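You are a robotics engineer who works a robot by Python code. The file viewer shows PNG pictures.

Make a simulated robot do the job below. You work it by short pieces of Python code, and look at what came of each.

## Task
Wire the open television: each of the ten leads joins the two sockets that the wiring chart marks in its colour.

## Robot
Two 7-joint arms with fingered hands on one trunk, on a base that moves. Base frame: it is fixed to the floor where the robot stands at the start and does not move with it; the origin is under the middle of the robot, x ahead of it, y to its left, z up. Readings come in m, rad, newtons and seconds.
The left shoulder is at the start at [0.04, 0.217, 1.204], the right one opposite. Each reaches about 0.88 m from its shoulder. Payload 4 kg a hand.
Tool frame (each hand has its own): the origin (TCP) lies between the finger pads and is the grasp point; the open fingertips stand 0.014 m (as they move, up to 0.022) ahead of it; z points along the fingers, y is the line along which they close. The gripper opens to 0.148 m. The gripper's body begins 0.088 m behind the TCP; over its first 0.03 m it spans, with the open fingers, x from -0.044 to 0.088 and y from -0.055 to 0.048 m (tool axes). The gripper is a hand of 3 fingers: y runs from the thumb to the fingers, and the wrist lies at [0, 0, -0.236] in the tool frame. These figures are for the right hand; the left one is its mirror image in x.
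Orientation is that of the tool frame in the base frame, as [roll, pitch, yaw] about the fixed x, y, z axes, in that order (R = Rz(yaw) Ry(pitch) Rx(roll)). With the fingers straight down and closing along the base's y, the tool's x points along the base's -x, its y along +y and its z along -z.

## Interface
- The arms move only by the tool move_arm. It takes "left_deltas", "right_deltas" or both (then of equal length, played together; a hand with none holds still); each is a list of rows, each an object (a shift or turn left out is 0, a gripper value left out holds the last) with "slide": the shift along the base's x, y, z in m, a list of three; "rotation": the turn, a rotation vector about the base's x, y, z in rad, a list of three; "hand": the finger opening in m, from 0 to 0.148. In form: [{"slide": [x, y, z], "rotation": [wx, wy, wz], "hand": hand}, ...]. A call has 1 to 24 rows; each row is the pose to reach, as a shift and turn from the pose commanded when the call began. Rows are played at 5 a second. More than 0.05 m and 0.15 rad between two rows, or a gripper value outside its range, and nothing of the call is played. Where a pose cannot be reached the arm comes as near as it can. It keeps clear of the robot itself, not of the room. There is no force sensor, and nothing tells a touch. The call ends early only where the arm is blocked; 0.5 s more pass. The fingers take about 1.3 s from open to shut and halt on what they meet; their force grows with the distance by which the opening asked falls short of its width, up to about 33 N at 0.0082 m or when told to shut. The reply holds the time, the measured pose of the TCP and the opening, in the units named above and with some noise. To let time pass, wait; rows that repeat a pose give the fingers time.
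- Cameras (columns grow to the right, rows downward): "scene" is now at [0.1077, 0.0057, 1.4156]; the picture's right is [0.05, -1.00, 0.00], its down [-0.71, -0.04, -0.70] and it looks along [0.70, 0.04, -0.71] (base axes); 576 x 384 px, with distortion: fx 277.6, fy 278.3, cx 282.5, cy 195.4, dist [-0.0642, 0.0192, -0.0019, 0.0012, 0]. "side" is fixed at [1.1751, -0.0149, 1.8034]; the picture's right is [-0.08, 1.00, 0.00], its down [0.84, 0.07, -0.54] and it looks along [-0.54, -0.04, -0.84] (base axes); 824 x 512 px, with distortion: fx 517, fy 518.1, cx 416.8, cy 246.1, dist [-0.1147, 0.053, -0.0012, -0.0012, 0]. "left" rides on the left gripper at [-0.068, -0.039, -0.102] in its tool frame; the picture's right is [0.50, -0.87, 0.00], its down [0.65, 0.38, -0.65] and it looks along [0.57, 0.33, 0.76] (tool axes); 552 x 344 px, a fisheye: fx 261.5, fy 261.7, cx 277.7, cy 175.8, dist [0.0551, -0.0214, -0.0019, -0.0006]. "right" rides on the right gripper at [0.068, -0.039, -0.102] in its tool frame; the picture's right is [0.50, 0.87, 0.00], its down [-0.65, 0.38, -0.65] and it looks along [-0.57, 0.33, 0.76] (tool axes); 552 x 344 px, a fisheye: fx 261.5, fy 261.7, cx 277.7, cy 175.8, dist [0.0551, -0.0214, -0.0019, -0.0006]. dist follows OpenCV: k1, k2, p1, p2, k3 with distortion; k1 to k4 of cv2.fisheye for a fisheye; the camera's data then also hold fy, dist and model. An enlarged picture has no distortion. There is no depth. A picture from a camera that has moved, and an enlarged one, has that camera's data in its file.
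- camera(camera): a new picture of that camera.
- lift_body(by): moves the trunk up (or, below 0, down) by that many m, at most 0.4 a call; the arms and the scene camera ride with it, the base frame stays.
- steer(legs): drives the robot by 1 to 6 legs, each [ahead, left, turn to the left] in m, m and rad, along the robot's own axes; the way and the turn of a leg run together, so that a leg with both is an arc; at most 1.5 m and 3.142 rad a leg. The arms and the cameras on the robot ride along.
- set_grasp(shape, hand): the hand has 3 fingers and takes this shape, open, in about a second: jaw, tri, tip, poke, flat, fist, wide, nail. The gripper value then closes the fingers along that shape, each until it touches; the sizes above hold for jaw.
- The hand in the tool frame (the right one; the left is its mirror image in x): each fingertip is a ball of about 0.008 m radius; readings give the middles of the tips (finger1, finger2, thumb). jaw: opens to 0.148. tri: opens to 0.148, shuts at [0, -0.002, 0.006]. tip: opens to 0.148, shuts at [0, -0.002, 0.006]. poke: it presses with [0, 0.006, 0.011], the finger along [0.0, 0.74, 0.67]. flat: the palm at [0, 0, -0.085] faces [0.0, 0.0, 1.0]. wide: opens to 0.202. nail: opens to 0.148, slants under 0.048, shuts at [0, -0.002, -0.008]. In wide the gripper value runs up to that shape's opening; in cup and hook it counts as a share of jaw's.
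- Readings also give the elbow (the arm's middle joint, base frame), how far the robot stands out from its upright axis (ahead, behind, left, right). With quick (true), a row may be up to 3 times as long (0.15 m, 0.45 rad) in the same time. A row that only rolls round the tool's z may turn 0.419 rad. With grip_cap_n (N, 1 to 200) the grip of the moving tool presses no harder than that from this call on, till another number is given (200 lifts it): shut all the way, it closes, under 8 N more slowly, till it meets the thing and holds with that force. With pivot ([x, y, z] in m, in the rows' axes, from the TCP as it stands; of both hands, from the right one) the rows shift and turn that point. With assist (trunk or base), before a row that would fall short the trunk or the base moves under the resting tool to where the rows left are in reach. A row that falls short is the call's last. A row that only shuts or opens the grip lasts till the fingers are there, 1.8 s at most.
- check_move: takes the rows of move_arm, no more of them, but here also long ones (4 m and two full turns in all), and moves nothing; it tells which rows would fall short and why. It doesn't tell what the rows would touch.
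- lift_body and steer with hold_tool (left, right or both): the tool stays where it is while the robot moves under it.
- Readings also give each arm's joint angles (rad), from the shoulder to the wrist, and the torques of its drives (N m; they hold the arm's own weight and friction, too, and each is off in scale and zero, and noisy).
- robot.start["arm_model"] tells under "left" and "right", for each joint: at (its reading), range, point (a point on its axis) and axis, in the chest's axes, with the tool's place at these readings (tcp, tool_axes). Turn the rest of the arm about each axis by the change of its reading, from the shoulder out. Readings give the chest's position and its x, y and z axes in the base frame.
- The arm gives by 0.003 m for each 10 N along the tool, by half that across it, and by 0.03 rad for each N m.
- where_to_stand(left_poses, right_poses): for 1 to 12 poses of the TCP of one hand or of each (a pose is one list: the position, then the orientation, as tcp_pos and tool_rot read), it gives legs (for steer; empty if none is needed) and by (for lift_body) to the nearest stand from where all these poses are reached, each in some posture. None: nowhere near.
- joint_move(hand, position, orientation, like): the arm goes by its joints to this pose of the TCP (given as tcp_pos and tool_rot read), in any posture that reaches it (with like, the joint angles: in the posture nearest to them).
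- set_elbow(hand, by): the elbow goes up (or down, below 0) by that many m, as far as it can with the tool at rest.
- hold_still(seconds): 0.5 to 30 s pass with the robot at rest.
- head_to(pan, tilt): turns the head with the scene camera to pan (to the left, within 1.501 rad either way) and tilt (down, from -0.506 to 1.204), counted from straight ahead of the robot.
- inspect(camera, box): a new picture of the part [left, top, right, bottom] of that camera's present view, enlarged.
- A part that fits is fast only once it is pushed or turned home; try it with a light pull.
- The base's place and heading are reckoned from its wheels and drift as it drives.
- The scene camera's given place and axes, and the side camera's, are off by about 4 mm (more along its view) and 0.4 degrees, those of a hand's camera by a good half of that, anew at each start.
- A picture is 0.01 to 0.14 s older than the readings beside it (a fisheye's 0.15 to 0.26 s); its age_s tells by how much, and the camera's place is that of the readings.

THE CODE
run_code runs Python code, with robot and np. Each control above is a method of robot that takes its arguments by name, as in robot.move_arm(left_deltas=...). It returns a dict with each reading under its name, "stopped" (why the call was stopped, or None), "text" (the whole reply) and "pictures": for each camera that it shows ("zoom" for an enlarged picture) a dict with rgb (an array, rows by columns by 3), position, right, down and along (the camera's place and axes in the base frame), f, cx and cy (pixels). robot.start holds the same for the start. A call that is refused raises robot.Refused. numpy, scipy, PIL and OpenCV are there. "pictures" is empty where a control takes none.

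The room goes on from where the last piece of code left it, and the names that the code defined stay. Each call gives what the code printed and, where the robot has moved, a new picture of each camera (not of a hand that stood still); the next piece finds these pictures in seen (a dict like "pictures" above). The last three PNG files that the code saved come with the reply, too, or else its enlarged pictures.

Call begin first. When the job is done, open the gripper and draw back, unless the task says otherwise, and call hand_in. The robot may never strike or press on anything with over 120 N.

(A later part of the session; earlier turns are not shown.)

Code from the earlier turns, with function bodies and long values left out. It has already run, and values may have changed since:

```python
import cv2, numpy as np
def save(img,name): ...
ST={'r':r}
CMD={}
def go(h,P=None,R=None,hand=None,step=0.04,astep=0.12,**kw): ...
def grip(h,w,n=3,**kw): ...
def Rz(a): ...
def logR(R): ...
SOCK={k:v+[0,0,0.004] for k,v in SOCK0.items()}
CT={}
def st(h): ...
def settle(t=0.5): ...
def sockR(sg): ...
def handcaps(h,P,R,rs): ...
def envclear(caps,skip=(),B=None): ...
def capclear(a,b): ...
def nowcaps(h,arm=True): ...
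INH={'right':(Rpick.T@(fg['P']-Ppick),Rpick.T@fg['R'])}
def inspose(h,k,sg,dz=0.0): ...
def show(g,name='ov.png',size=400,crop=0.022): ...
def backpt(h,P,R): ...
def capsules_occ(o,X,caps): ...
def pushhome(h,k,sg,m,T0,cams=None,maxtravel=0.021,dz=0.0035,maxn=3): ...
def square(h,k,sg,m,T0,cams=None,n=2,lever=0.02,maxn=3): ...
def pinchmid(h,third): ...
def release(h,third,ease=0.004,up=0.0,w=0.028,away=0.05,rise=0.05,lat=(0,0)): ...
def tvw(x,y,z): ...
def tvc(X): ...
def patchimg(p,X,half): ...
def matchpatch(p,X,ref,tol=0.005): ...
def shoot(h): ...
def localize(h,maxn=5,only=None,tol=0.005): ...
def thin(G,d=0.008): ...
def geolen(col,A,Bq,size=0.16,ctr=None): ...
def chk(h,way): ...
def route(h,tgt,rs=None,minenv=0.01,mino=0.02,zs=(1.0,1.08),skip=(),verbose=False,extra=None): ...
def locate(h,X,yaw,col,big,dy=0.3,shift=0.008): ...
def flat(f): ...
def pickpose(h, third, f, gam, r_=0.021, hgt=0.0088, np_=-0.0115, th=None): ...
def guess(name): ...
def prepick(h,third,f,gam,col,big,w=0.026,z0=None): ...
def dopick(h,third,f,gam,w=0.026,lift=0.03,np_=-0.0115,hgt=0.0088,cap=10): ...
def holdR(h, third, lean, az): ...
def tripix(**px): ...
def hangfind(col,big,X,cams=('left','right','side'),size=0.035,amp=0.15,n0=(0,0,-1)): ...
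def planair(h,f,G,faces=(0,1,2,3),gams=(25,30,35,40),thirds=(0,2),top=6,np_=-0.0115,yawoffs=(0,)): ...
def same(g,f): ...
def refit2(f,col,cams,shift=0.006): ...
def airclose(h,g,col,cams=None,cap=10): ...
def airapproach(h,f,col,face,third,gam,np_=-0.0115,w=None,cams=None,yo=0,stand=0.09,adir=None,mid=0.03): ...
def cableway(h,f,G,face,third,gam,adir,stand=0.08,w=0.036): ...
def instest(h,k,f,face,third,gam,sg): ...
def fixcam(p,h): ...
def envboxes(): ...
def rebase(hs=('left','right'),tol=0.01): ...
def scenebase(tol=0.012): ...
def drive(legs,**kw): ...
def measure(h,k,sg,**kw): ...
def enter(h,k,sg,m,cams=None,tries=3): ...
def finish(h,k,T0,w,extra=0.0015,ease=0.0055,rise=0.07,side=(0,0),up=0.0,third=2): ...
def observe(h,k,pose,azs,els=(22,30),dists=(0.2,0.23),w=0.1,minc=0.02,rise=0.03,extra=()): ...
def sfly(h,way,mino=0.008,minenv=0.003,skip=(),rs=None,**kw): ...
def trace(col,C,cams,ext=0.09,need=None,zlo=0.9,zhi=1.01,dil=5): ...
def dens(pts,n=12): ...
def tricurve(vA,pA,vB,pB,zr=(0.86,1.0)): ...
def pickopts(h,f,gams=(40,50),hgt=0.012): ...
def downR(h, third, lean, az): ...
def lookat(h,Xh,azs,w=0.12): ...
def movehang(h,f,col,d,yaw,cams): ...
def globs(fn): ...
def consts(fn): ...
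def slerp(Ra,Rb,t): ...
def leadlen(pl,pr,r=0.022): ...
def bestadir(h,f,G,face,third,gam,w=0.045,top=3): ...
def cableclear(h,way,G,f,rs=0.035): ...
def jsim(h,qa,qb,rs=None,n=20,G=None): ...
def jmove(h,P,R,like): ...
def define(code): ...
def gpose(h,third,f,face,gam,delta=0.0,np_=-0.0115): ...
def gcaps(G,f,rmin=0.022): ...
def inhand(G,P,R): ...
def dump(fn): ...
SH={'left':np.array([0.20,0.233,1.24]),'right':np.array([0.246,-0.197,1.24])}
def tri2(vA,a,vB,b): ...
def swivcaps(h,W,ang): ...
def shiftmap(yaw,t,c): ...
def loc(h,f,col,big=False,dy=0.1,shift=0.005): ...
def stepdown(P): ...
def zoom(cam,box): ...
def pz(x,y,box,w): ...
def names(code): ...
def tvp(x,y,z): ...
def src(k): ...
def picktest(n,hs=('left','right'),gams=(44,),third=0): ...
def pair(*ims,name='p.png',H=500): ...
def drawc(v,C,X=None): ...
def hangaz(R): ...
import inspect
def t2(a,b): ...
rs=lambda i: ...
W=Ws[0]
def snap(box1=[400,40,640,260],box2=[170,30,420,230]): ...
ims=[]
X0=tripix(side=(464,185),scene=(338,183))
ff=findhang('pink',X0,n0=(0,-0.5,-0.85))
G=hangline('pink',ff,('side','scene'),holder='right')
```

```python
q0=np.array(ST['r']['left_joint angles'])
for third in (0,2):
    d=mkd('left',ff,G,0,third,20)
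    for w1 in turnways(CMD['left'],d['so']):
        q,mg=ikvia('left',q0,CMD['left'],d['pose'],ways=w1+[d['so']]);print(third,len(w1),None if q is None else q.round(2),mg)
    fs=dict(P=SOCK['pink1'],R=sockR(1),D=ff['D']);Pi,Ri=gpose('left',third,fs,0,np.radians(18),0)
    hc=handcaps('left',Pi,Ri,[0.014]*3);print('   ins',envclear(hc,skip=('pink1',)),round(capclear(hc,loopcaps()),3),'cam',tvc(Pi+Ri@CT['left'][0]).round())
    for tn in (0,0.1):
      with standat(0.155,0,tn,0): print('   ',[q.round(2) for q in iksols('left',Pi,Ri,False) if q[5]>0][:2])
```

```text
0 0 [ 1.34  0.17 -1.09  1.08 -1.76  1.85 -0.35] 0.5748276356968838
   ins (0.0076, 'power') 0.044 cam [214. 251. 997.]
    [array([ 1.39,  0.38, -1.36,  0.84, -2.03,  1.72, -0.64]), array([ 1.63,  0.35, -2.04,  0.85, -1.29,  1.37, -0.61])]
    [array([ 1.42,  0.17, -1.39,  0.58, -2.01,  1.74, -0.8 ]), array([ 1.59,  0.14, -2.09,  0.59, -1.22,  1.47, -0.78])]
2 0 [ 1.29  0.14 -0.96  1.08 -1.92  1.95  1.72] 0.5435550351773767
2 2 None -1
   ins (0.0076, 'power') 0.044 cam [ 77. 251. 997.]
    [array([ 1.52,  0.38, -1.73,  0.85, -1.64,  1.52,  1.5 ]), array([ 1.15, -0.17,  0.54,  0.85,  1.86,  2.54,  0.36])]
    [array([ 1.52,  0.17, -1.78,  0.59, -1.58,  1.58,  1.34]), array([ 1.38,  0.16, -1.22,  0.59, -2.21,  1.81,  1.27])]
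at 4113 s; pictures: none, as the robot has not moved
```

```python
d=mkd('left',ff,G,0,0,20)
ok=tostand('left',d,ff,G)
f=refit3(ff,'pink') if ok else None
if f is not None:
    ff=f;gg=grab('left',d,f,'pink',('left','scene'))
    print(tipsin('left') if 'left' in INH else None)
```

```text
1 lead 0.042 loops 0.068 True (0.108, 'plug_green2') 0.1522 (0.1814, 'table') True
left tcp [0.5472, 0.0896, 1.0194] q [1.314, 0.286, -1.103, 1.114, -1.738, 1.883, -0.45] elbow [0.3735, 0.3919, 1.122] w 0.0389 tips r [0.0276 0.0286 0.0282]
('left', 'side', 'scene')
P [0.5388 0.0176 1.0326] n [-0.3123 -0.4167 -0.8537] w [ 0.0259  0.8946 -0.4461] inl 157/249 rms 0.055 [ 0.4 -0.3  0.6  0.2  1.  -0.1 -0.6 -0.7 -0.5]
P [0.5388 0.0176 1.0327] n [-0.3118 -0.417  -0.8538] w [-0.0254 -0.8946  0.4462] inl 157/246 rms 0.057 [ 0.3658 -0.289   0.6552  0.213   1.0144 -0.1566 -0.5783 -0.725  -0.4989]
('left', 'side', 'scene')
P [0.5388 0.0176 1.0327] n [-0.3121 -0.4166 -0.8538] w [ 0.0245  0.8949 -0.4456] inl 159/249 rms 0.057 [ 0.4 -0.3  0.7  0.2  1.  -0.2 -0.6 -0.7 -0.5]
P [0.5388 0.0176 1.0327] n [-0.3109 -0.4179 -0.8536] w [-0.0253 -0.8942  0.447 ] inl 155/247 rms 0.055 [ 0.36   -0.2826  0.6538  0.2096  1.0162 -0.1527 -0.5688 -0.7333 -0.5017]
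at 4120 s; pictures: scene, left, side, ov.png
```

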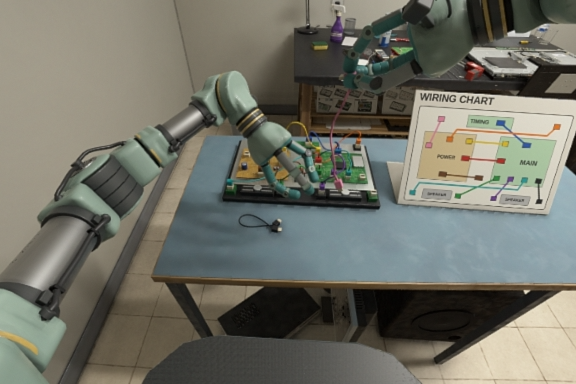

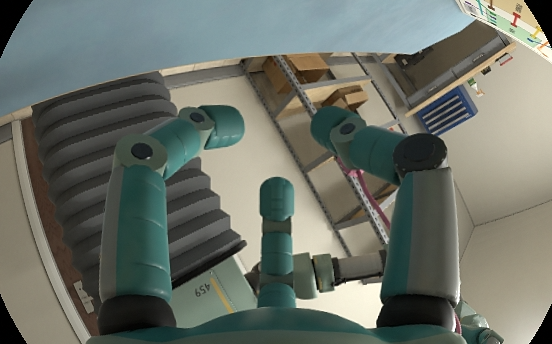

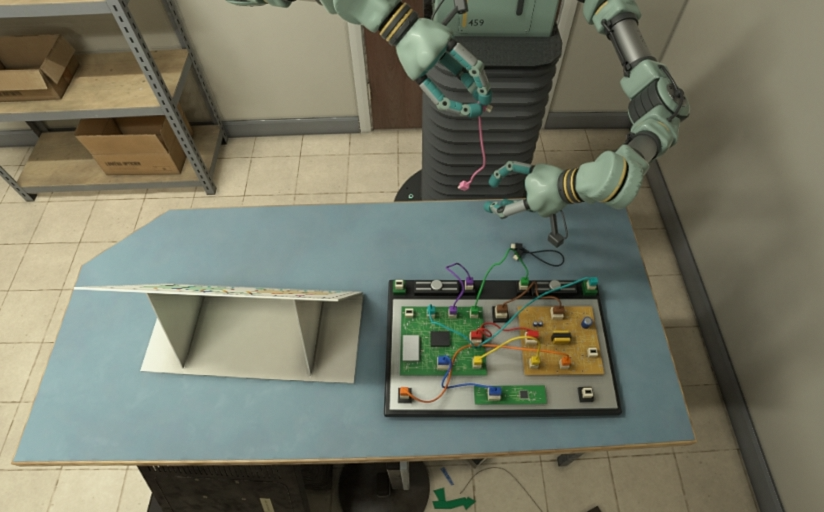

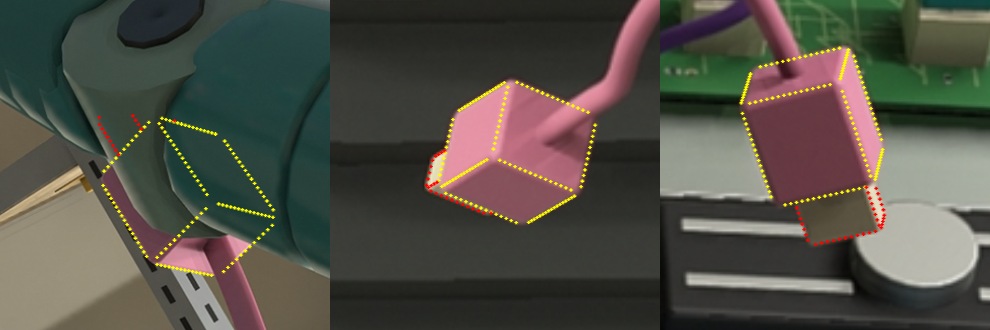

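```python
gg=grab('left',d,ff,'pink',('left','side'))
print(tipsin('left') if 'left' in INH else None)
```

```text
P [0.5392 0.0181 1.032 ] n [-0.3069 -0.4178 -0.8551] w [ 0.012   0.8967 -0.4425] inl 122/178 rms 0.049 [ 0.3 -0.5 -0.3 -0.3  0.5  0.3]
P [0.5387 0.0184 1.0327] n [-0.3212 -0.4085 -0.8544] w [ 0.0506  0.8935 -0.4462] inl 134/192 rms 0.043 [-0.2 -0.3  0.2  0.2  0.3 -0.2]
err tool mm [-0.9 -0.1 -0.6] rot 2.5
0.0077
P [0.5398 0.0167 1.0332] n [-0.2601 -0.5216 -0.8126] w [ 0.0334  0.8362 -0.5474] inl 81/122 rms 0.058 [-0.0397 -0.19    0.1744  0.0717  0.1622 -0.1665]
z in plug [ 0.03 -0.24  0.97] tips [[1.8, 11.8, -6.5], [10.9, 1.0, -9.3], [-11.0, -0.7, -8.7]]
left tcp [0.5426, 0.0291, 1.0409] q [1.333, 0.176, -1.063, 1.126, -1.785, 1.841, -0.3] elbow [0.3886, 0.3578, 1.1312] w 0.0068 tips r [0.0068 0.0107 0.0135]
[[  1.8  11.8  -6.5]
 [ 10.9   1.   -9.3]
 [-11.   -0.7  -8.7]]
at 4128 s; pictures: scene, left, side, ov.png
```

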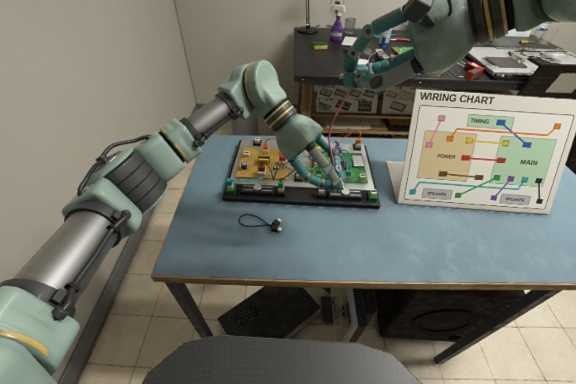

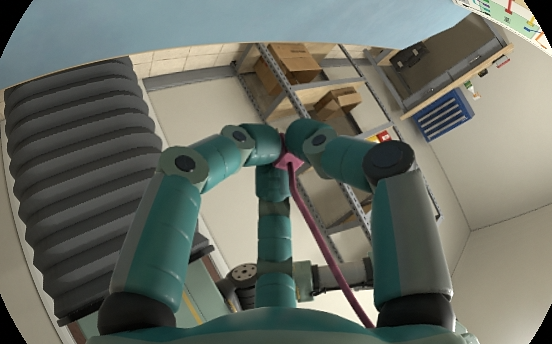

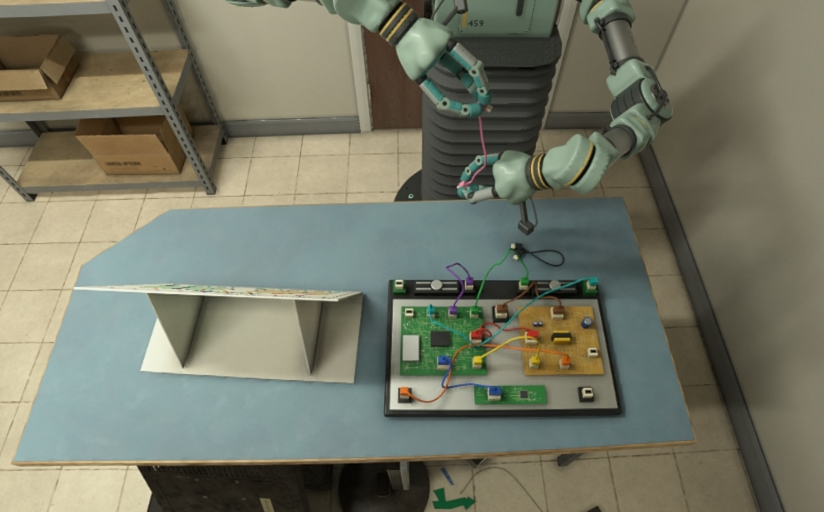

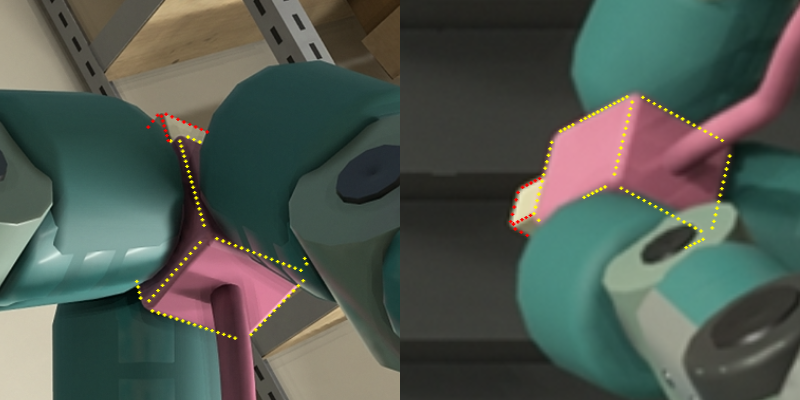

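```python
src('airclose')
grip('left',0.034,n=3,grip_cap_n=10);INH.pop('left');settle(1.5)
go('left',CMD['left'][0]-ff['R'][:,2]*0.003,step=0.002);settle(1.5)
g2=refit2(ff,'pink',('left','side')) if False else None
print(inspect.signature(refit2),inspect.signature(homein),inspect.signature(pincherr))
```

```text
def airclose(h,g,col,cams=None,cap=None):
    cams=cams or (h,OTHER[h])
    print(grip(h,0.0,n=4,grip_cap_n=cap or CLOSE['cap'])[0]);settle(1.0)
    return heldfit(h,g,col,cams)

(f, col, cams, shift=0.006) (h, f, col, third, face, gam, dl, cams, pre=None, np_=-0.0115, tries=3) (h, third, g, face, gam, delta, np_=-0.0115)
at 4133 s; pictures: scene, left, side
```

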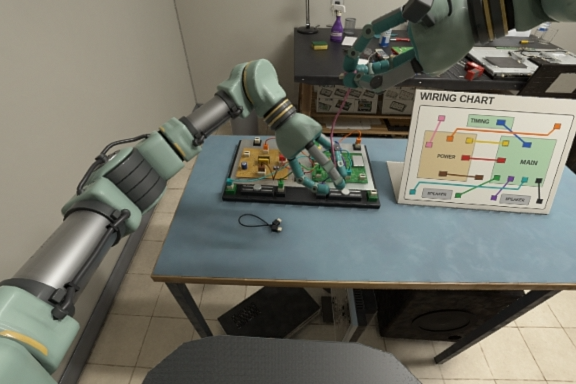

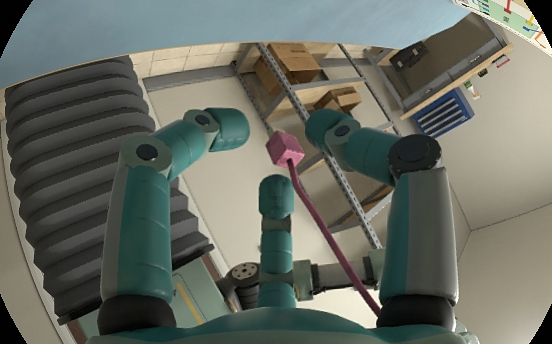

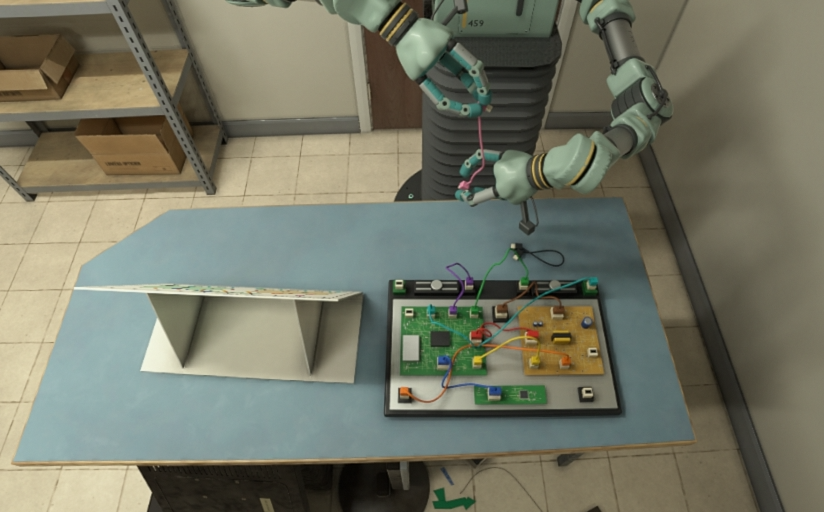

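```python
g=homein('left',ff,'pink',0,0,np.radians(21),0,('left','side'),pre=None,np_=-0.014)
e=pincherr('left',0,g,0,np.radians(21),0,np_=-0.014)[0];print(e)
if np.linalg.norm(e)<0.002:
    gg=airclose('left',g,'pink',cams=('left','side'));GAP['left']=0;THIRD['left']=0;st('left');print(tipsin('left'))
```

```text
P [0.5393 0.0183 1.0326] n [-0.3275 -0.4065 -0.8529] w [ 0.0588  0.8922 -0.4478] inl 127/182 rms 0.043 [ 0.  -0.5  0.  -0.   0.5 -0. ]
err tool mm [-0.9 -0.8  0.2] rot 2.3
[ 0.001  -0.     -0.0007]
0.0089
P [0.5415 0.0153 1.0373] n [-0.3033 -0.5832 -0.7536] w [-0.0584  0.8008 -0.5961] inl 63/93 rms 0.059 [ 0.908  -0.7193 -0.608  -0.8309  0.6529  0.7629]
z in plug [ 0.02 -0.18  0.98] tips [[2.4, 12.2, -11.7], [12.0, 4.4, -14.3], [-7.2, 3.7, -12.2]]
left tcp [0.5448, 0.0322, 1.0441] q [1.33, 0.178, -1.056, 1.107, -1.766, 1.848, -0.332] elbow [0.3864, 0.3567, 1.1262] w 0.0088 tips r [0.0035 0.0109 0.0107]
[[  2.4  12.2 -11.7]
 [ 12.    4.4 -14.3]
 [ -7.2   3.7 -12.2]]
at 4138 s; pictures: scene, left, side, ov.png
```

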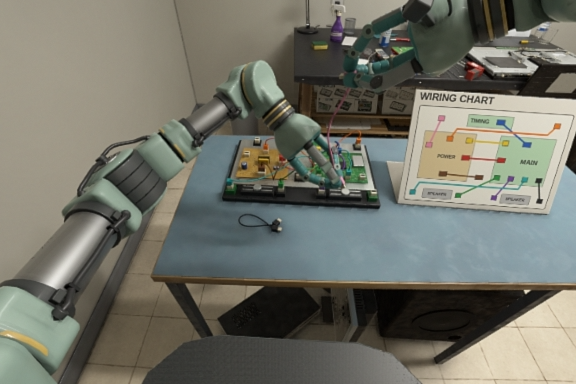

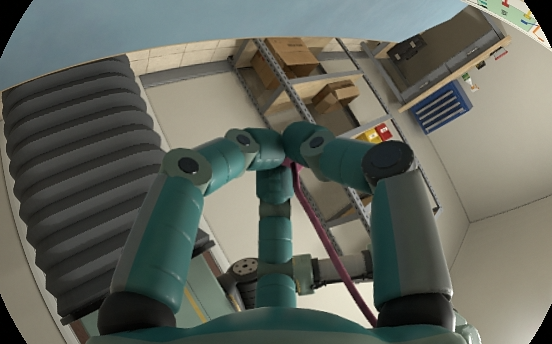

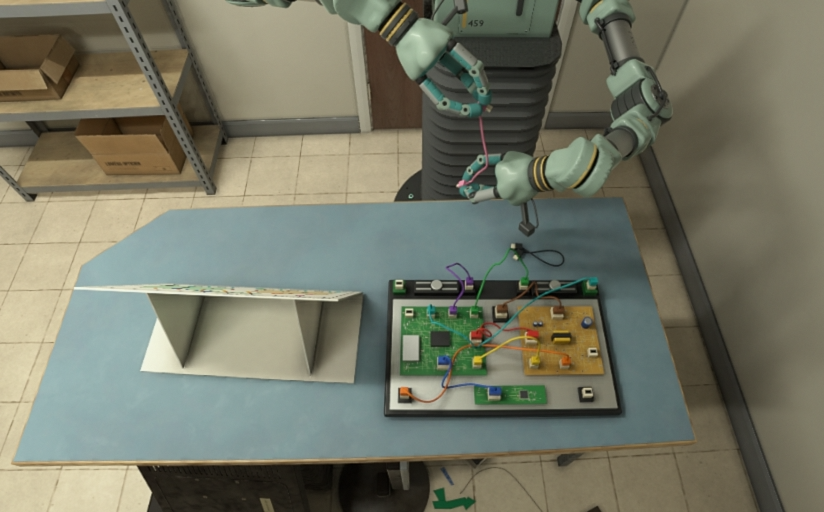

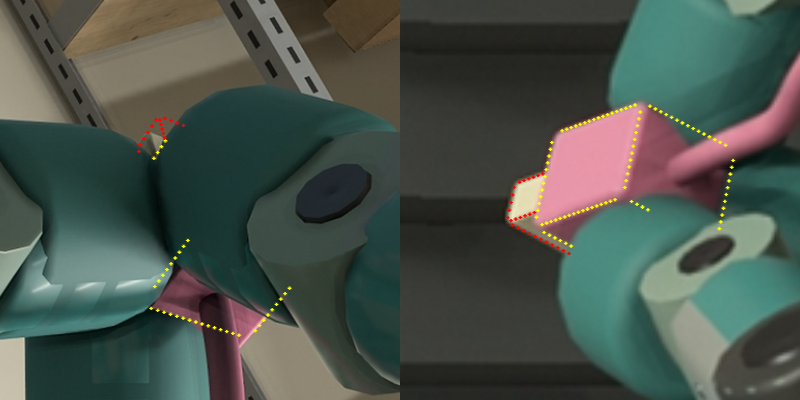

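```python
define('''
def regrasp(h,f,col,third,face,gam,cams,np_=-0.013,deep=0.002,w=0.034):
    grip(h,w,n=3,grip_cap_n=10);INH.pop(h,None);settle(2.0)
    g=homein(h,f,col,third,face,np.radians(gam),0,cams,pre=None,np_=np_)
    if g is None: return None
    e=pincherr(h,third,g,face,np.radians(gam),0,np_=np_)[0]
    if np.linalg.norm(e)>0.002: print('err',e);return None
    t=CMD[h][1]@fdirs(h)[third];n=g['R'][:,2];t=t-n*(t@n);t/=np.linalg.norm(t)
    if deep: go(h,CMD[h][0]-t*deep,step=0.002);settle(0.8)
    gg=airclose(h,g,col,cams=cams);GAP[h]=third;THIRD[h]=third;st(h);print(tipsin(h));return g
''')
g=regrasp('left',g,'pink',0,0,21,('left','side'),np_=-0.0132,deep=0.002)
```

```text
P [0.54   0.0181 1.032 ] n [-0.3244 -0.4043 -0.8552] w [ 0.0703  0.8912 -0.448 ] inl 127/177 rms 0.046 [-0.1 -1.1  0.1  0.1  1.1 -0.1]
err tool mm [-0.4 -1.8  0.9] rot 0.6
P [0.5399 0.0183 1.0319] n [-0.3216 -0.4025 -0.8571] w [ 0.0736  0.8918 -0.4465] inl 137/192 rms 0.045 [-0.1 -0.7  0.2  0.1  0.7 -0.2]
err tool mm [ 0.5 -0.4 -0.5] rot 0.8
0.0088
P [0.5408 0.0129 1.0391] n [-0.3258 -0.5842 -0.7434] w [-0.0325  0.7927 -0.6087] inl 64/110 rms 0.061 [ 0.2176 -0.3811  0.124  -0.1753  0.2261  0.1268]
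z in plug [ 0.01 -0.16  0.99] tips [[-1.0, 10.7, -10.9], [10.3, 4.6, -11.4], [-9.7, 3.7, -11.3]]
left tcp [0.5466, 0.03, 1.0436] q [1.353, 0.154, -1.084, 1.04, -1.756, 1.883, -0.415] elbow [0.3863, 0.3483, 1.1395] w 0.0069 tips r [0.0004 0.0126 0.011 ]
[[ -1.   10.7 -10.9]
 [ 10.3   4.6 -11.4]
 [ -9.7   3.7 -11.3]]
at 4148 s; pictures: scene, side, ov.png
```

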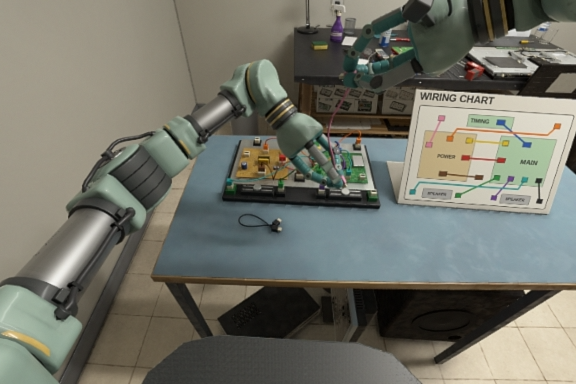

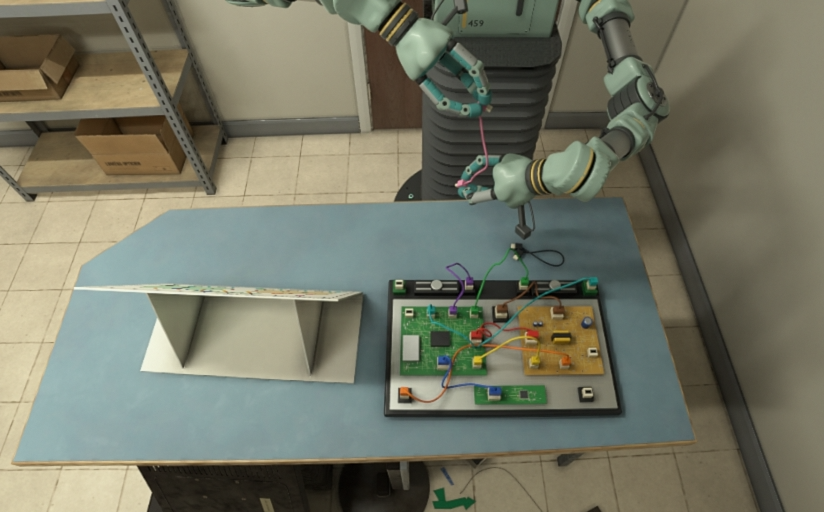

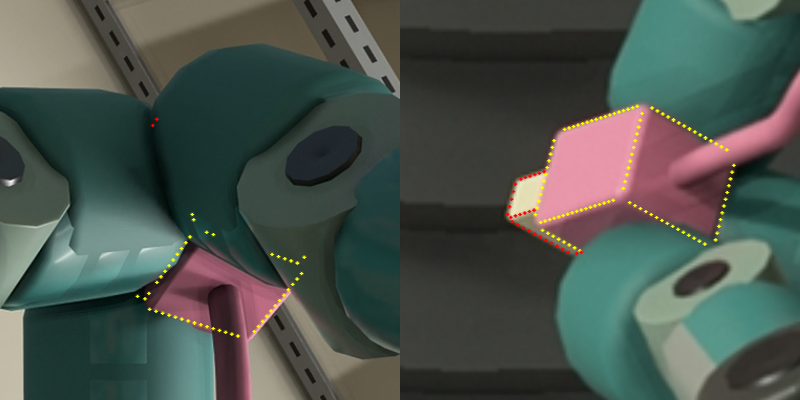

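```python
print(CLOSE)
g=regrasp('left',g,'pink',0,0,21,('left','side'),np_=-0.012,deep=0.0,w=0.04)
```

```text
{'w': 0.0, 'cap': 10}
P [0.5403 0.0147 1.0317] n [-0.1868 -0.4965 -0.8477] w [-0.2207  0.8621 -0.4562] inl 161/197 rms 0.050 [-0.3 -0.4  0.1  0.3  0.4 -0.1]
err tool mm [3.5 1.3 2.1] rot 18.7
P [0.5404 0.0146 1.0318] n [-0.1873 -0.4973 -0.8471] w [-0.2275  0.8609 -0.455 ] inl 138/172 rms 0.049 [-0.1 -0.5  0.1  0.1  0.5 -0.1]
err tool mm [-0.5 -0.5 -0.6] rot 18.9
0.0069
P [0.535  0.0146 1.0349] n [-0.2733 -0.5546 -0.786 ] w [-0.0699  0.8264 -0.5588] inl 73/107 rms 0.063 [-0.2904  0.289   0.1719  0.1069 -0.2688 -0.0636]
z in plug [ 0.08 -0.19  0.98] tips [[-3.6, 8.3, -12.9], [7.8, 1.7, -10.2], [-12.4, 0.0, -10.0]]
left tcp [0.5416, 0.028, 1.0409] q [1.346, 0.161, -1.082, 1.08, -1.763, 1.869, -0.398] elbow [0.3896, 0.3461, 1.1346] w 0.008 tips r [0.0014 0.0121 0.0109]
[[ -3.6   8.3 -12.9]
 [  7.8   1.7 -10.2]
 [-12.4   0.  -10. ]]
at 4159 s; pictures: scene, left, side, ov.png
```

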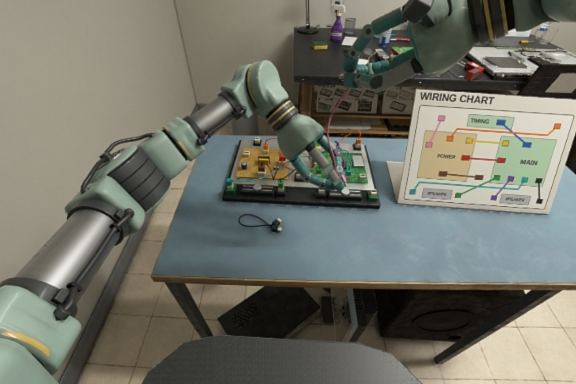

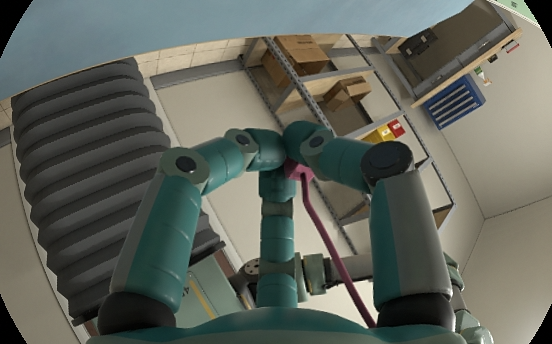

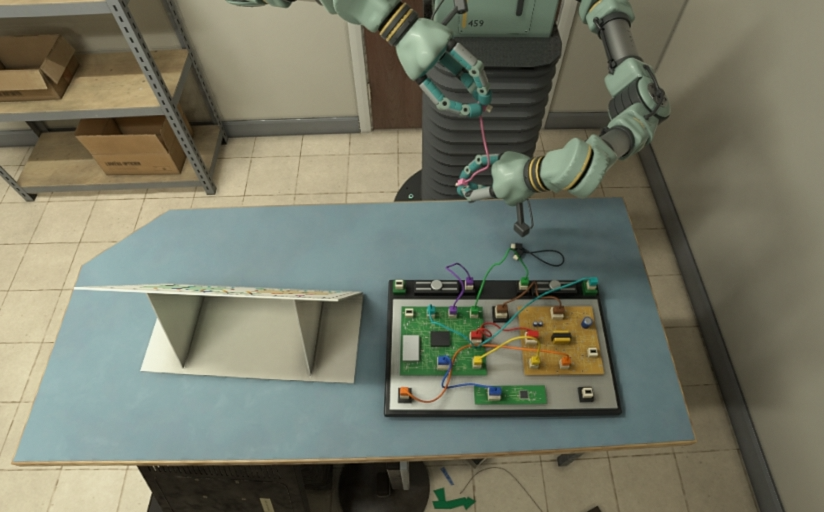

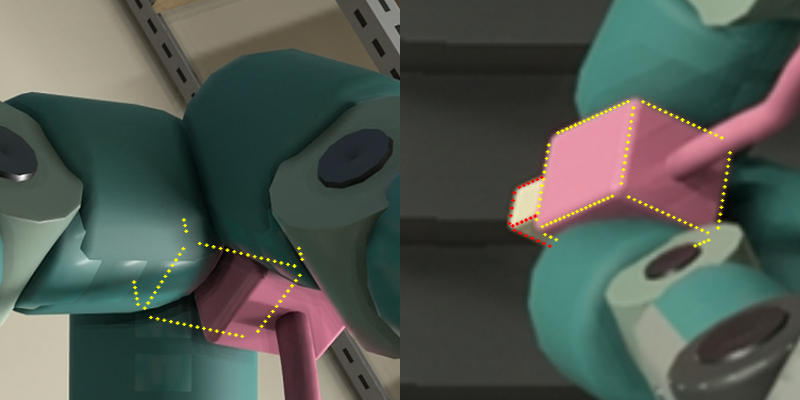

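```python
src('homein')
grip('left',0.04,n=3,grip_cap_n=10);INH.pop('left',None);settle(2.5)
g=refit2(g,'pink',('left','side'));show(g)
P,R=gpose('left',0,g,0,np.radians(20),0);print((P-CMD['left'][0])*1000,np.degrees(logR(R@CMD['left'][1].T)))
```

```text
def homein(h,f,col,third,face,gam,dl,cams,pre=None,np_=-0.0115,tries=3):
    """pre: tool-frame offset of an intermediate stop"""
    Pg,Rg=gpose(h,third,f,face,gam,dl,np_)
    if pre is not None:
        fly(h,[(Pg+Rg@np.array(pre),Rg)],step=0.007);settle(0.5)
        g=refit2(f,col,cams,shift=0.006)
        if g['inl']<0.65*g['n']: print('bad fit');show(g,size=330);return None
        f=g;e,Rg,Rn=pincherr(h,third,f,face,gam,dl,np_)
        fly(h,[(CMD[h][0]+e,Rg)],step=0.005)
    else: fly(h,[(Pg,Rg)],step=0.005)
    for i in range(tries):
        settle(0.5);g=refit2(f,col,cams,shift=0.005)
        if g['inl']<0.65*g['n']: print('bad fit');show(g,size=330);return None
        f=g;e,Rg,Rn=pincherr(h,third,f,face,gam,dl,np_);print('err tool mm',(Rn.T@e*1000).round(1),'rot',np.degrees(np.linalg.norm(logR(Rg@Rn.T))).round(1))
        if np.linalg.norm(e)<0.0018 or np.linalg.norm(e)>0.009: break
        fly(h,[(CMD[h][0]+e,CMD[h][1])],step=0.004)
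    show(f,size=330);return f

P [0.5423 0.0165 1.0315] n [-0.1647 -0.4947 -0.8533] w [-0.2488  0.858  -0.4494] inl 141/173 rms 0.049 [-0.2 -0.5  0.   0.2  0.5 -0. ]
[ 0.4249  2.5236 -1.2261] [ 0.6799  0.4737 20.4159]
at 4167 s; pictures: scene, left, side, ov.png
```

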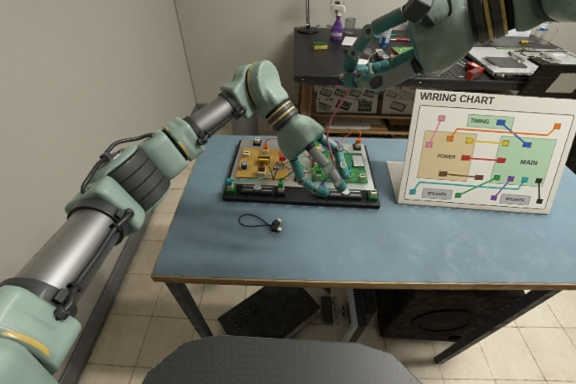

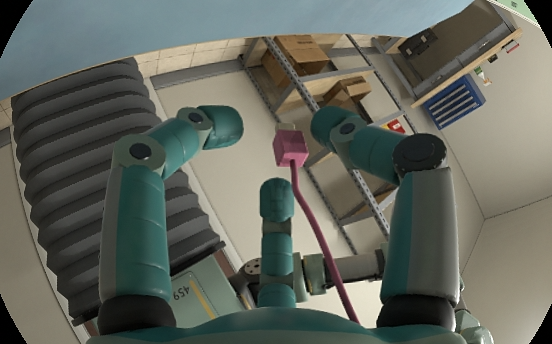

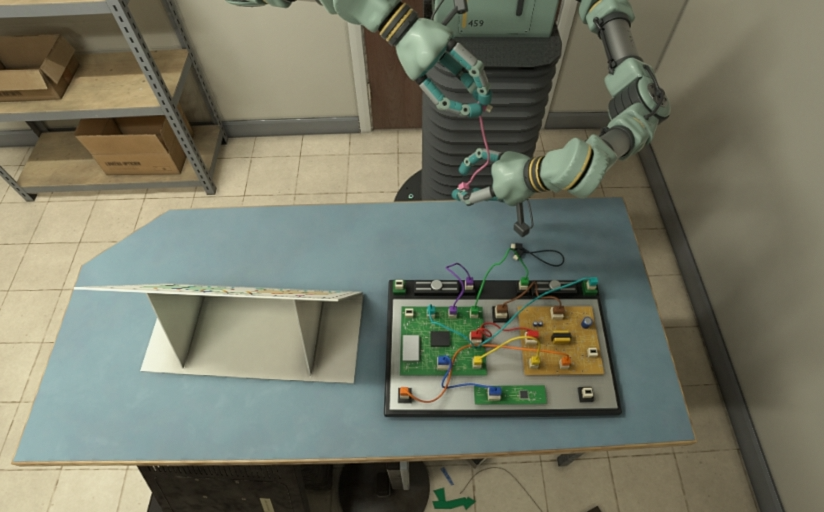

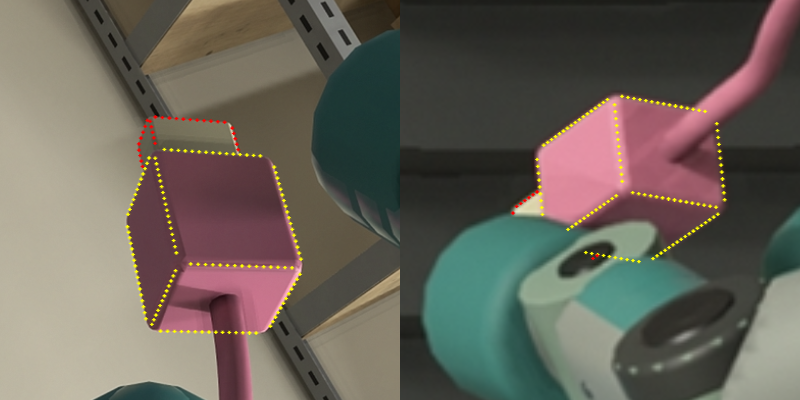

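```python
g=homein('left',g,'pink',0,0,np.radians(20),0,('left','side'),pre=None,np_=-0.012)
e,Rg,Rn=pincherr('left',0,g,0,np.radians(20),0,np_=-0.012);print(e,np.degrees(np.linalg.norm(logR(Rg@Rn.T))))
if np.linalg.norm(e)<0.002 and np.linalg.norm(logR(Rg@Rn.T))<0.08:
    gg=airclose('left',g,'pink',cams=('left','side'));GAP['left']=0;THIRD['left']=0;st('left');print(tipsin('left'))
```

```text
P [0.543  0.0159 1.0326] n [-0.1599 -0.4955 -0.8537] w [-0.2432  0.858  -0.4525] inl 149/199 rms 0.054 [-0.4 -1.   0.2  0.4  1.  -0.2]
err tool mm [ 1.2 -1.8 -0.1] rot 0.5
P [0.543  0.0163 1.0325] n [-0.1586 -0.4967 -0.8533] w [-0.2461  0.8569 -0.453 ] inl 150/197 rms 0.052 [-0.2 -0.5  0.1  0.2  0.5 -0.1]
err tool mm [-0.5  0.1  0.8] rot 0.4
[-0.0001 -0.0003 -0.0009] 0.43446881652508396
0.0081
P [0.543  0.0159 1.0337] n [-0.1315 -0.5649 -0.8146] w [-0.2319  0.8165 -0.5288] inl 74/112 rms 0.057 [-0.1171 -0.2061  0.1585  0.1106  0.2132 -0.1235]
z in plug [ 0.   -0.26  0.97] tips [[-0.3, 11.8, -10.8], [10.2, 0.2, -11.2], [-11.5, 1.1, -11.3]]
left tcp [0.5439, 0.0311, 1.0423] q [1.223, 0.278, -0.965, 1.449, -1.904, 1.607, 0.204] elbow [0.3693, 0.3927, 1.0949] w 0.0076 tips r [0.0051 0.0125 0.012 ]
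[[ -0.3  11.8 -10.8]
 [ 10.2   0.2 -11.2]
 [-11.5   1.1 -11.3]]
at 4173 s; pictures: scene, left, side, ov.png
```

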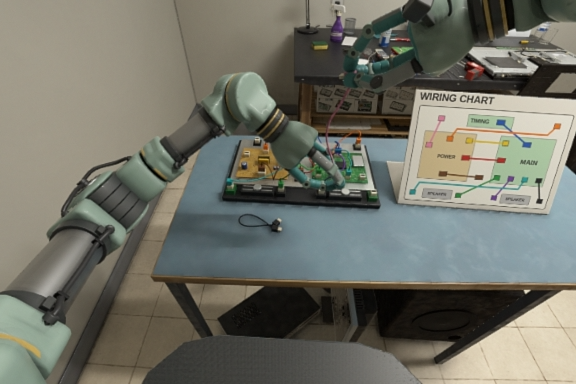

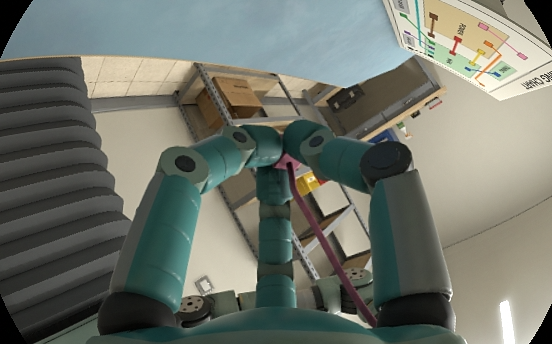

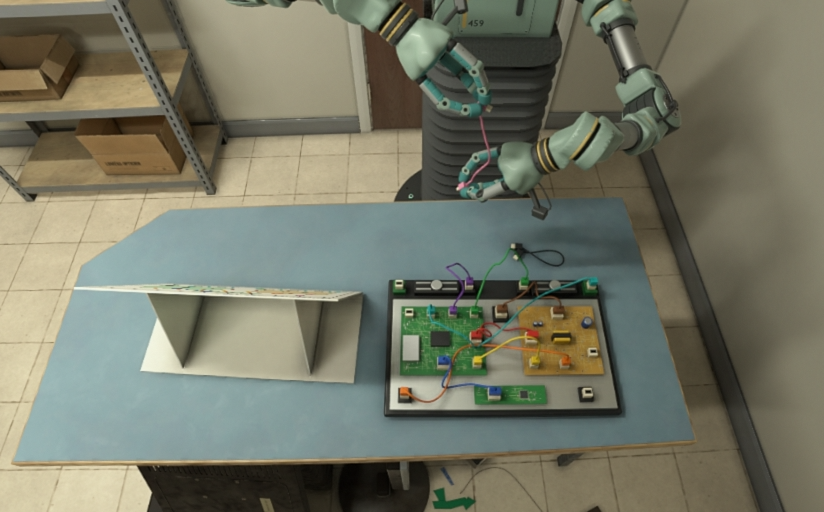

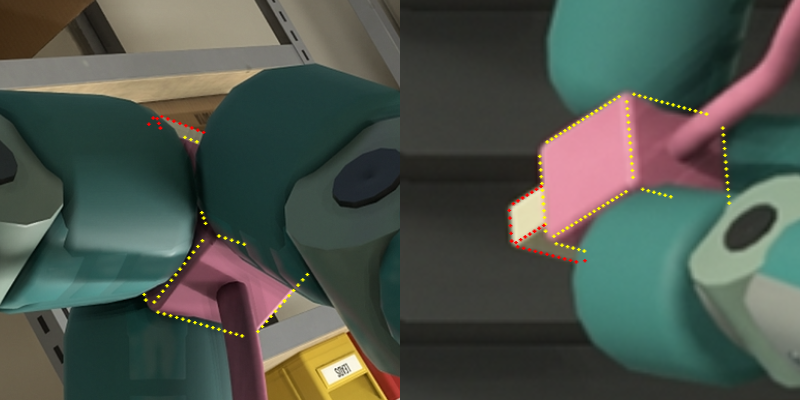

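```python
grip('left',0.0,n=2,grip_cap_n=8)
print(np.linalg.norm(backpt('left',*CMD['left'])-backpt('right',*CMD['right'])),leadlen(CMD['left'],CMD['right']),leadlen2(CMD['left'],CMD['right']))
for tn in (0.25,0.3,0.35):
    with standat(0.155,0,tn,0):
        print(tn,{h:SH[h].round(3) for h in SH});insinfo('right','pink2')
for tn in (0.05,0.12,0.18):
    with standat(0.155,0,tn,0):
        print(tn);insinfo('left','pink1')
```

```text
0.20489548161315216 0.22396311956648535 (np.float64(0.2577016720456091), np.float64(0.8009178944387864))
0.25 {'left': array([0.136, 0.294, 1.202]), 'right': array([ 0.281, -0.114,  1.201])}
right pink2 sg 1 third az -175 gap az 4 (0.0162, 'power') {'green': 0.136, 'purple': 0.151, 'brown': 0.089, 'red': 0.082, 'yellow': 0.013, 'blue': 0.12, 'orange': 0.025, 'teal': 0.087} (array([ 1.55, -0.07, -1.95,  0.52,  2.02, -1.35, -0.82]), 0.33)
right pink2 sg -1 third az 4 gap az -175 (0.0176, 'plate') {'green': 0.217, 'purple': 0.242, 'brown': 0.15, 'red': 0.123, 'yellow': 0.068, 'blue': 0.126, 'orange': 0.041, 'teal': 0.153} None
0.3 {'left': array([0.125, 0.292, 1.202]), 'right': array([ 0.29 , -0.109,  1.201])}
right pink2 sg 1 third az -175 gap az 4 (0.0162, 'power') {'green': 0.136, 'purple': 0.151, 'brown': 0.089, 'red': 0.082, 'yellow': 0.013, 'blue': 0.12, 'orange': 0.025, 'teal': 0.087} (array([ 1.57,  0.05, -1.95,  0.69,  1.97, -1.34, -0.71]), 0.45)
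right pink2 sg -1 third az 4 gap az -175 (0.0176, 'plate') {'green': 0.217, 'purple': 0.242, 'brown': 0.15, 'red': 0.123, 'yellow': 0.068, 'blue': 0.126, 'orange': 0.041, 'teal': 0.153} None
0.35 {'left': array([0.115, 0.289, 1.202]), 'right': array([ 0.3  , -0.102,  1.201])}
right pink2 sg 1 third az -175 gap az 4 (0.0162, 'power') {'green': 0.136, 'purple': 0.151, 'brown': 0.089, 'red': 0.082, 'yellow': 0.013, 'blue': 0.12, 'orange': 0.025, 'teal': 0.087} (array([ 1.58,  0.15, -1.93,  0.81,  1.92, -1.35, -0.63]), 0.55)
right pink2 sg -1 third az 4 gap az -175 (0.0176, 'plate') {'green': 0.217, 'purple': 0.242, 'brown': 0.15, 'red': 0.123, 'yellow': 0.068, 'blue': 0.126, 'orange': 0.041, 'teal': 0.153} None
0.05
left pink1 sg 1 third az 96 gap az -83 (0.0109, 'power') {'green': 0.146, 'purple': 0.234, 'brown': 0.065, 'red': 0.1, 'yellow': 0.1, 'blue': 0.183, 'orange': 0.044, 'teal': 0.101} (array([ 1.53,  0.26, -1.76,  0.73, -1.66,  1.57, -0.61]), 0.66)
left pink1 sg -1 third az -83 gap az 96 (0.0088, 'trafo') {'green': 0.092, 'purple': 0.148, 'brown': 0.059, 'red': 0.064, 'yellow': 0.045, 'blue': 0.143, 'orange': 0.01, 'teal': 0.081} (array([ 1.46, -0.01, -1.53,  0.59, -2.55,  2.  ,  2.53]), 0.31)
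0.12
left pink1 sg 1 third az 96 gap az -83 (0.0109, 'power') {'green': 0.146, 'purple': 0.234, 'brown': 0.065, 'red': 0.1, 'yellow': 0.1, 'blue': 0.183, 'orange': 0.044, 'teal': 0.101} (array([ 1.41,  0.08, -1.26,  0.5 , -2.22,  1.81, -0.82]), 0.47)
left pink1 sg -1 third az -83 gap az 96 (0.0088, 'trafo') {'green': 0.092, 'purple': 0.148, 'brown': 0.059, 'red': 0.064, 'yellow': 0.045, 'blue': 0.143, 'orange': 0.01, 'teal': 0.081} None
0.18
left pink1 sg 1 third az 96 gap az -83 (0.0109, 'power') {'green': 0.146, 'purple': 0.234, 'brown': 0.065, 'red': 0.1, 'yellow': 0.1, 'blue': 0.183, 'orange': 0.044, 'teal': 0.101} None
left pink1 sg -1 third az -83 gap az 96 (0.0088, 'trafo') {'green': 0.092, 'purple': 0.148, 'brown': 0.059, 'red': 0.064, 'yellow': 0.045, 'blue': 0.143, 'orange': 0.01, 'teal': 0.081} None
at 4173 s; pictures: scene, side
```

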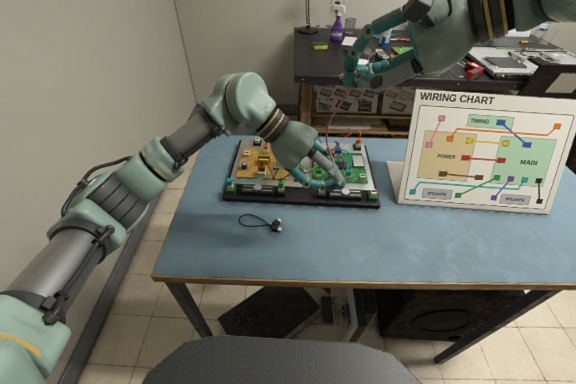

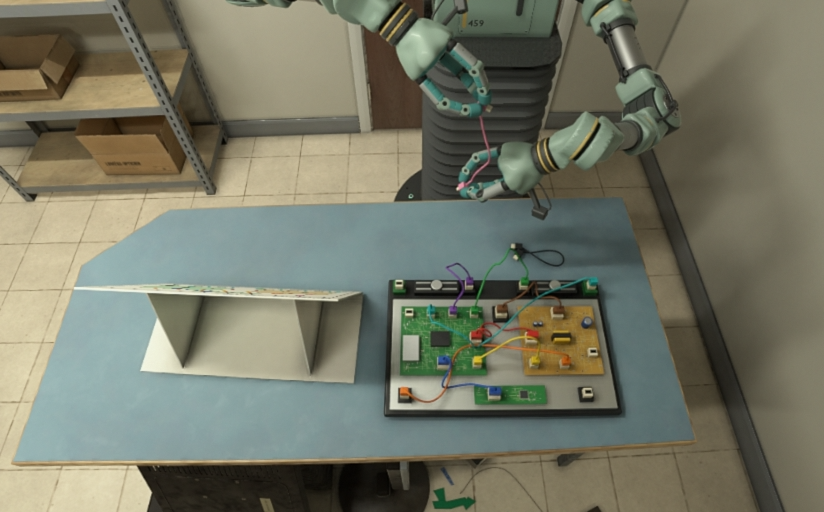

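```python
tg=inspose('right','pink2',1,0.012)
with standat(0.155,0,0.27,0):
    out=holdscan('left','pink2',tg,N=150000,azr=(40,170),dr=(0.06,0.15),zr=(0.925,1.02),lar=(110,230),lnr=(0.3,1.3),Lmax=0.25,thmax=2.3)
src('plan_pair')
```

```text
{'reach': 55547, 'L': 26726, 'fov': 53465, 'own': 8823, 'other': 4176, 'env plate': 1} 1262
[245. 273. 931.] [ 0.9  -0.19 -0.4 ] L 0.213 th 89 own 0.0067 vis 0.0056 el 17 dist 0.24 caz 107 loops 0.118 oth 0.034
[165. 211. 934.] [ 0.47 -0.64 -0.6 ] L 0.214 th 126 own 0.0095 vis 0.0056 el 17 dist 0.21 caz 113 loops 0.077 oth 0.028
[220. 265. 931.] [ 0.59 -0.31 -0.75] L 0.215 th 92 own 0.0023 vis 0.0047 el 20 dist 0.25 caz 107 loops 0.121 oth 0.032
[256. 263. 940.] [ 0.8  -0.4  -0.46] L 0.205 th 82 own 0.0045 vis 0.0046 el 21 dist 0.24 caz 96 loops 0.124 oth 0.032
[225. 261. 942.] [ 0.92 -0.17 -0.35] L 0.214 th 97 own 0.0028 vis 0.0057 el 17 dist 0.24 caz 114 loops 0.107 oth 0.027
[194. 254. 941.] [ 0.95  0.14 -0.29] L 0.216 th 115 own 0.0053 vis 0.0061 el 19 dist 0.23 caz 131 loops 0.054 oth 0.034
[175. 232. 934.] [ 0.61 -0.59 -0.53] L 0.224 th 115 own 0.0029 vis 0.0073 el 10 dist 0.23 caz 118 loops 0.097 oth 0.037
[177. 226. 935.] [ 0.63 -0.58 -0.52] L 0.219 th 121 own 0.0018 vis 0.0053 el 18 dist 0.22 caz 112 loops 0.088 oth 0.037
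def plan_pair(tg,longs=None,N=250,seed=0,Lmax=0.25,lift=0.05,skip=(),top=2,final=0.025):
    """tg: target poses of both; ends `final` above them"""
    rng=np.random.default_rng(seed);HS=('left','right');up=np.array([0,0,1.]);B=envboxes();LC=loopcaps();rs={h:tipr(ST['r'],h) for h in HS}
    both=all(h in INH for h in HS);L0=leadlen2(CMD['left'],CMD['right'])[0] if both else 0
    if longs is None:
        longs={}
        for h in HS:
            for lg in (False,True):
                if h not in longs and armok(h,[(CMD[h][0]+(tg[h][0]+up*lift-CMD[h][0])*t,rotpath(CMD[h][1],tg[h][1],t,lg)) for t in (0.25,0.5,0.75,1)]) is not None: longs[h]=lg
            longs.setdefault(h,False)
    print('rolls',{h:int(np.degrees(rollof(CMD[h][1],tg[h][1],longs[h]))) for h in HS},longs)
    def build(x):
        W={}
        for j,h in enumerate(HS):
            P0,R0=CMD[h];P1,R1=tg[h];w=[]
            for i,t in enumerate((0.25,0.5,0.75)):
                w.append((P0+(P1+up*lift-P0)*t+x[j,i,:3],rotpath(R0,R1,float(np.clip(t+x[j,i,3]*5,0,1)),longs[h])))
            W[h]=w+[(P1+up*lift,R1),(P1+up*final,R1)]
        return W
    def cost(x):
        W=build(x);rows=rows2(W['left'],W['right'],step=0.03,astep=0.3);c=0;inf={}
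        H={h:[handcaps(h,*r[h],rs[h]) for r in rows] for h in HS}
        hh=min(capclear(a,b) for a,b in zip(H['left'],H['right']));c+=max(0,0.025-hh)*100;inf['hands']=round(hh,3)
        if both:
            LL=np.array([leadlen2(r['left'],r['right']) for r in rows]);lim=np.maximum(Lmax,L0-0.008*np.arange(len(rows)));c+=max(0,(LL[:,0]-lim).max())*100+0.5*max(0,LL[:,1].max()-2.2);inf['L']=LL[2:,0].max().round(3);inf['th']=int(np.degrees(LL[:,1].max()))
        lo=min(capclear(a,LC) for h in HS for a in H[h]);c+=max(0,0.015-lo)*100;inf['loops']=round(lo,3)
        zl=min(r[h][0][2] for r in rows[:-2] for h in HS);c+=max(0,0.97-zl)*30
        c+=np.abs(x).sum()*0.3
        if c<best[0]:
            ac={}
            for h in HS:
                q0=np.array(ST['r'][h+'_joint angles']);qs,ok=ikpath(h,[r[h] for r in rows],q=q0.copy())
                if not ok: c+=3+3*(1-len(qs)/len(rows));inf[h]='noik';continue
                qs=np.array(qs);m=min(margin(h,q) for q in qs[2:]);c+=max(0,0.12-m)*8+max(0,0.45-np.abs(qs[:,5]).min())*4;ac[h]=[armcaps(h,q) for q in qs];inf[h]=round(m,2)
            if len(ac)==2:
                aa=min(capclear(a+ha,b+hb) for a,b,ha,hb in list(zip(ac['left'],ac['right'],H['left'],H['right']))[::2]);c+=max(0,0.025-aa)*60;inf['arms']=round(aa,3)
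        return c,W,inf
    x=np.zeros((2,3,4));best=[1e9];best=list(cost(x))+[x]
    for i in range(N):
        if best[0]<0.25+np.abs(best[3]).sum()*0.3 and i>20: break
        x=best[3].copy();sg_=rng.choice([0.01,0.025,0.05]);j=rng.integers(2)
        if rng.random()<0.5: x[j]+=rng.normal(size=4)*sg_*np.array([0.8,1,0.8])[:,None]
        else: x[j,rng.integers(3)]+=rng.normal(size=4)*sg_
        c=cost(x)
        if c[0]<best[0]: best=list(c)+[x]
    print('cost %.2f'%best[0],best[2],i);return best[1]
at 4173 s; pictures: none, as the robot has not moved
```

```python
go('left',CMD['left'][0]+np.array([0,0.02,0.045]),step=0.008);settle(0.5)
x,y,hd=ST['r']['robot x, y, heading'];b=np.array([x,y,0]);LC=loopcaps();B=envboxes();worst=[]
for ah,tn in [(a,0) for a in np.linspace(0,0.155,5)]+[(0.155,t) for t in np.linspace(0,0.3,6)]:
    Q=Rz(tn);b2=b+Rz(hd)@np.array([ah,0,0])
    for h in ('left','right'):
        caps=[(b2+Q@(c[0]-b),b2+Q@(c[1]-b),c[2]) for c in nowcaps(h)];worst.append((round(min(capclear(caps,LC),envclear(caps,B=B)[0]),3),h,round(ah,2),round(tn,2)))
print(sorted(worst)[:3],x,y,hd)
if min(worst)[0]>0.03:
    drive([[0.155,0,0]]);setsh();print(ST['r']['robot x, y, heading'])
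```

```text
[(0.085, 'left', np.float64(0.12), 0), (0.088, 'left', 0.15, np.float64(0.06)), (0.09, 'left', 0.15, np.float64(0.0))] 0.0174 0.0634 0.091
None [] [0.1657, 0.0805, 0.087] [0.1745, 0.0792, 1.2008]
[0.1656, 0.0805, 0.087]
at 4180 s; pictures: scene, right, left, side
```

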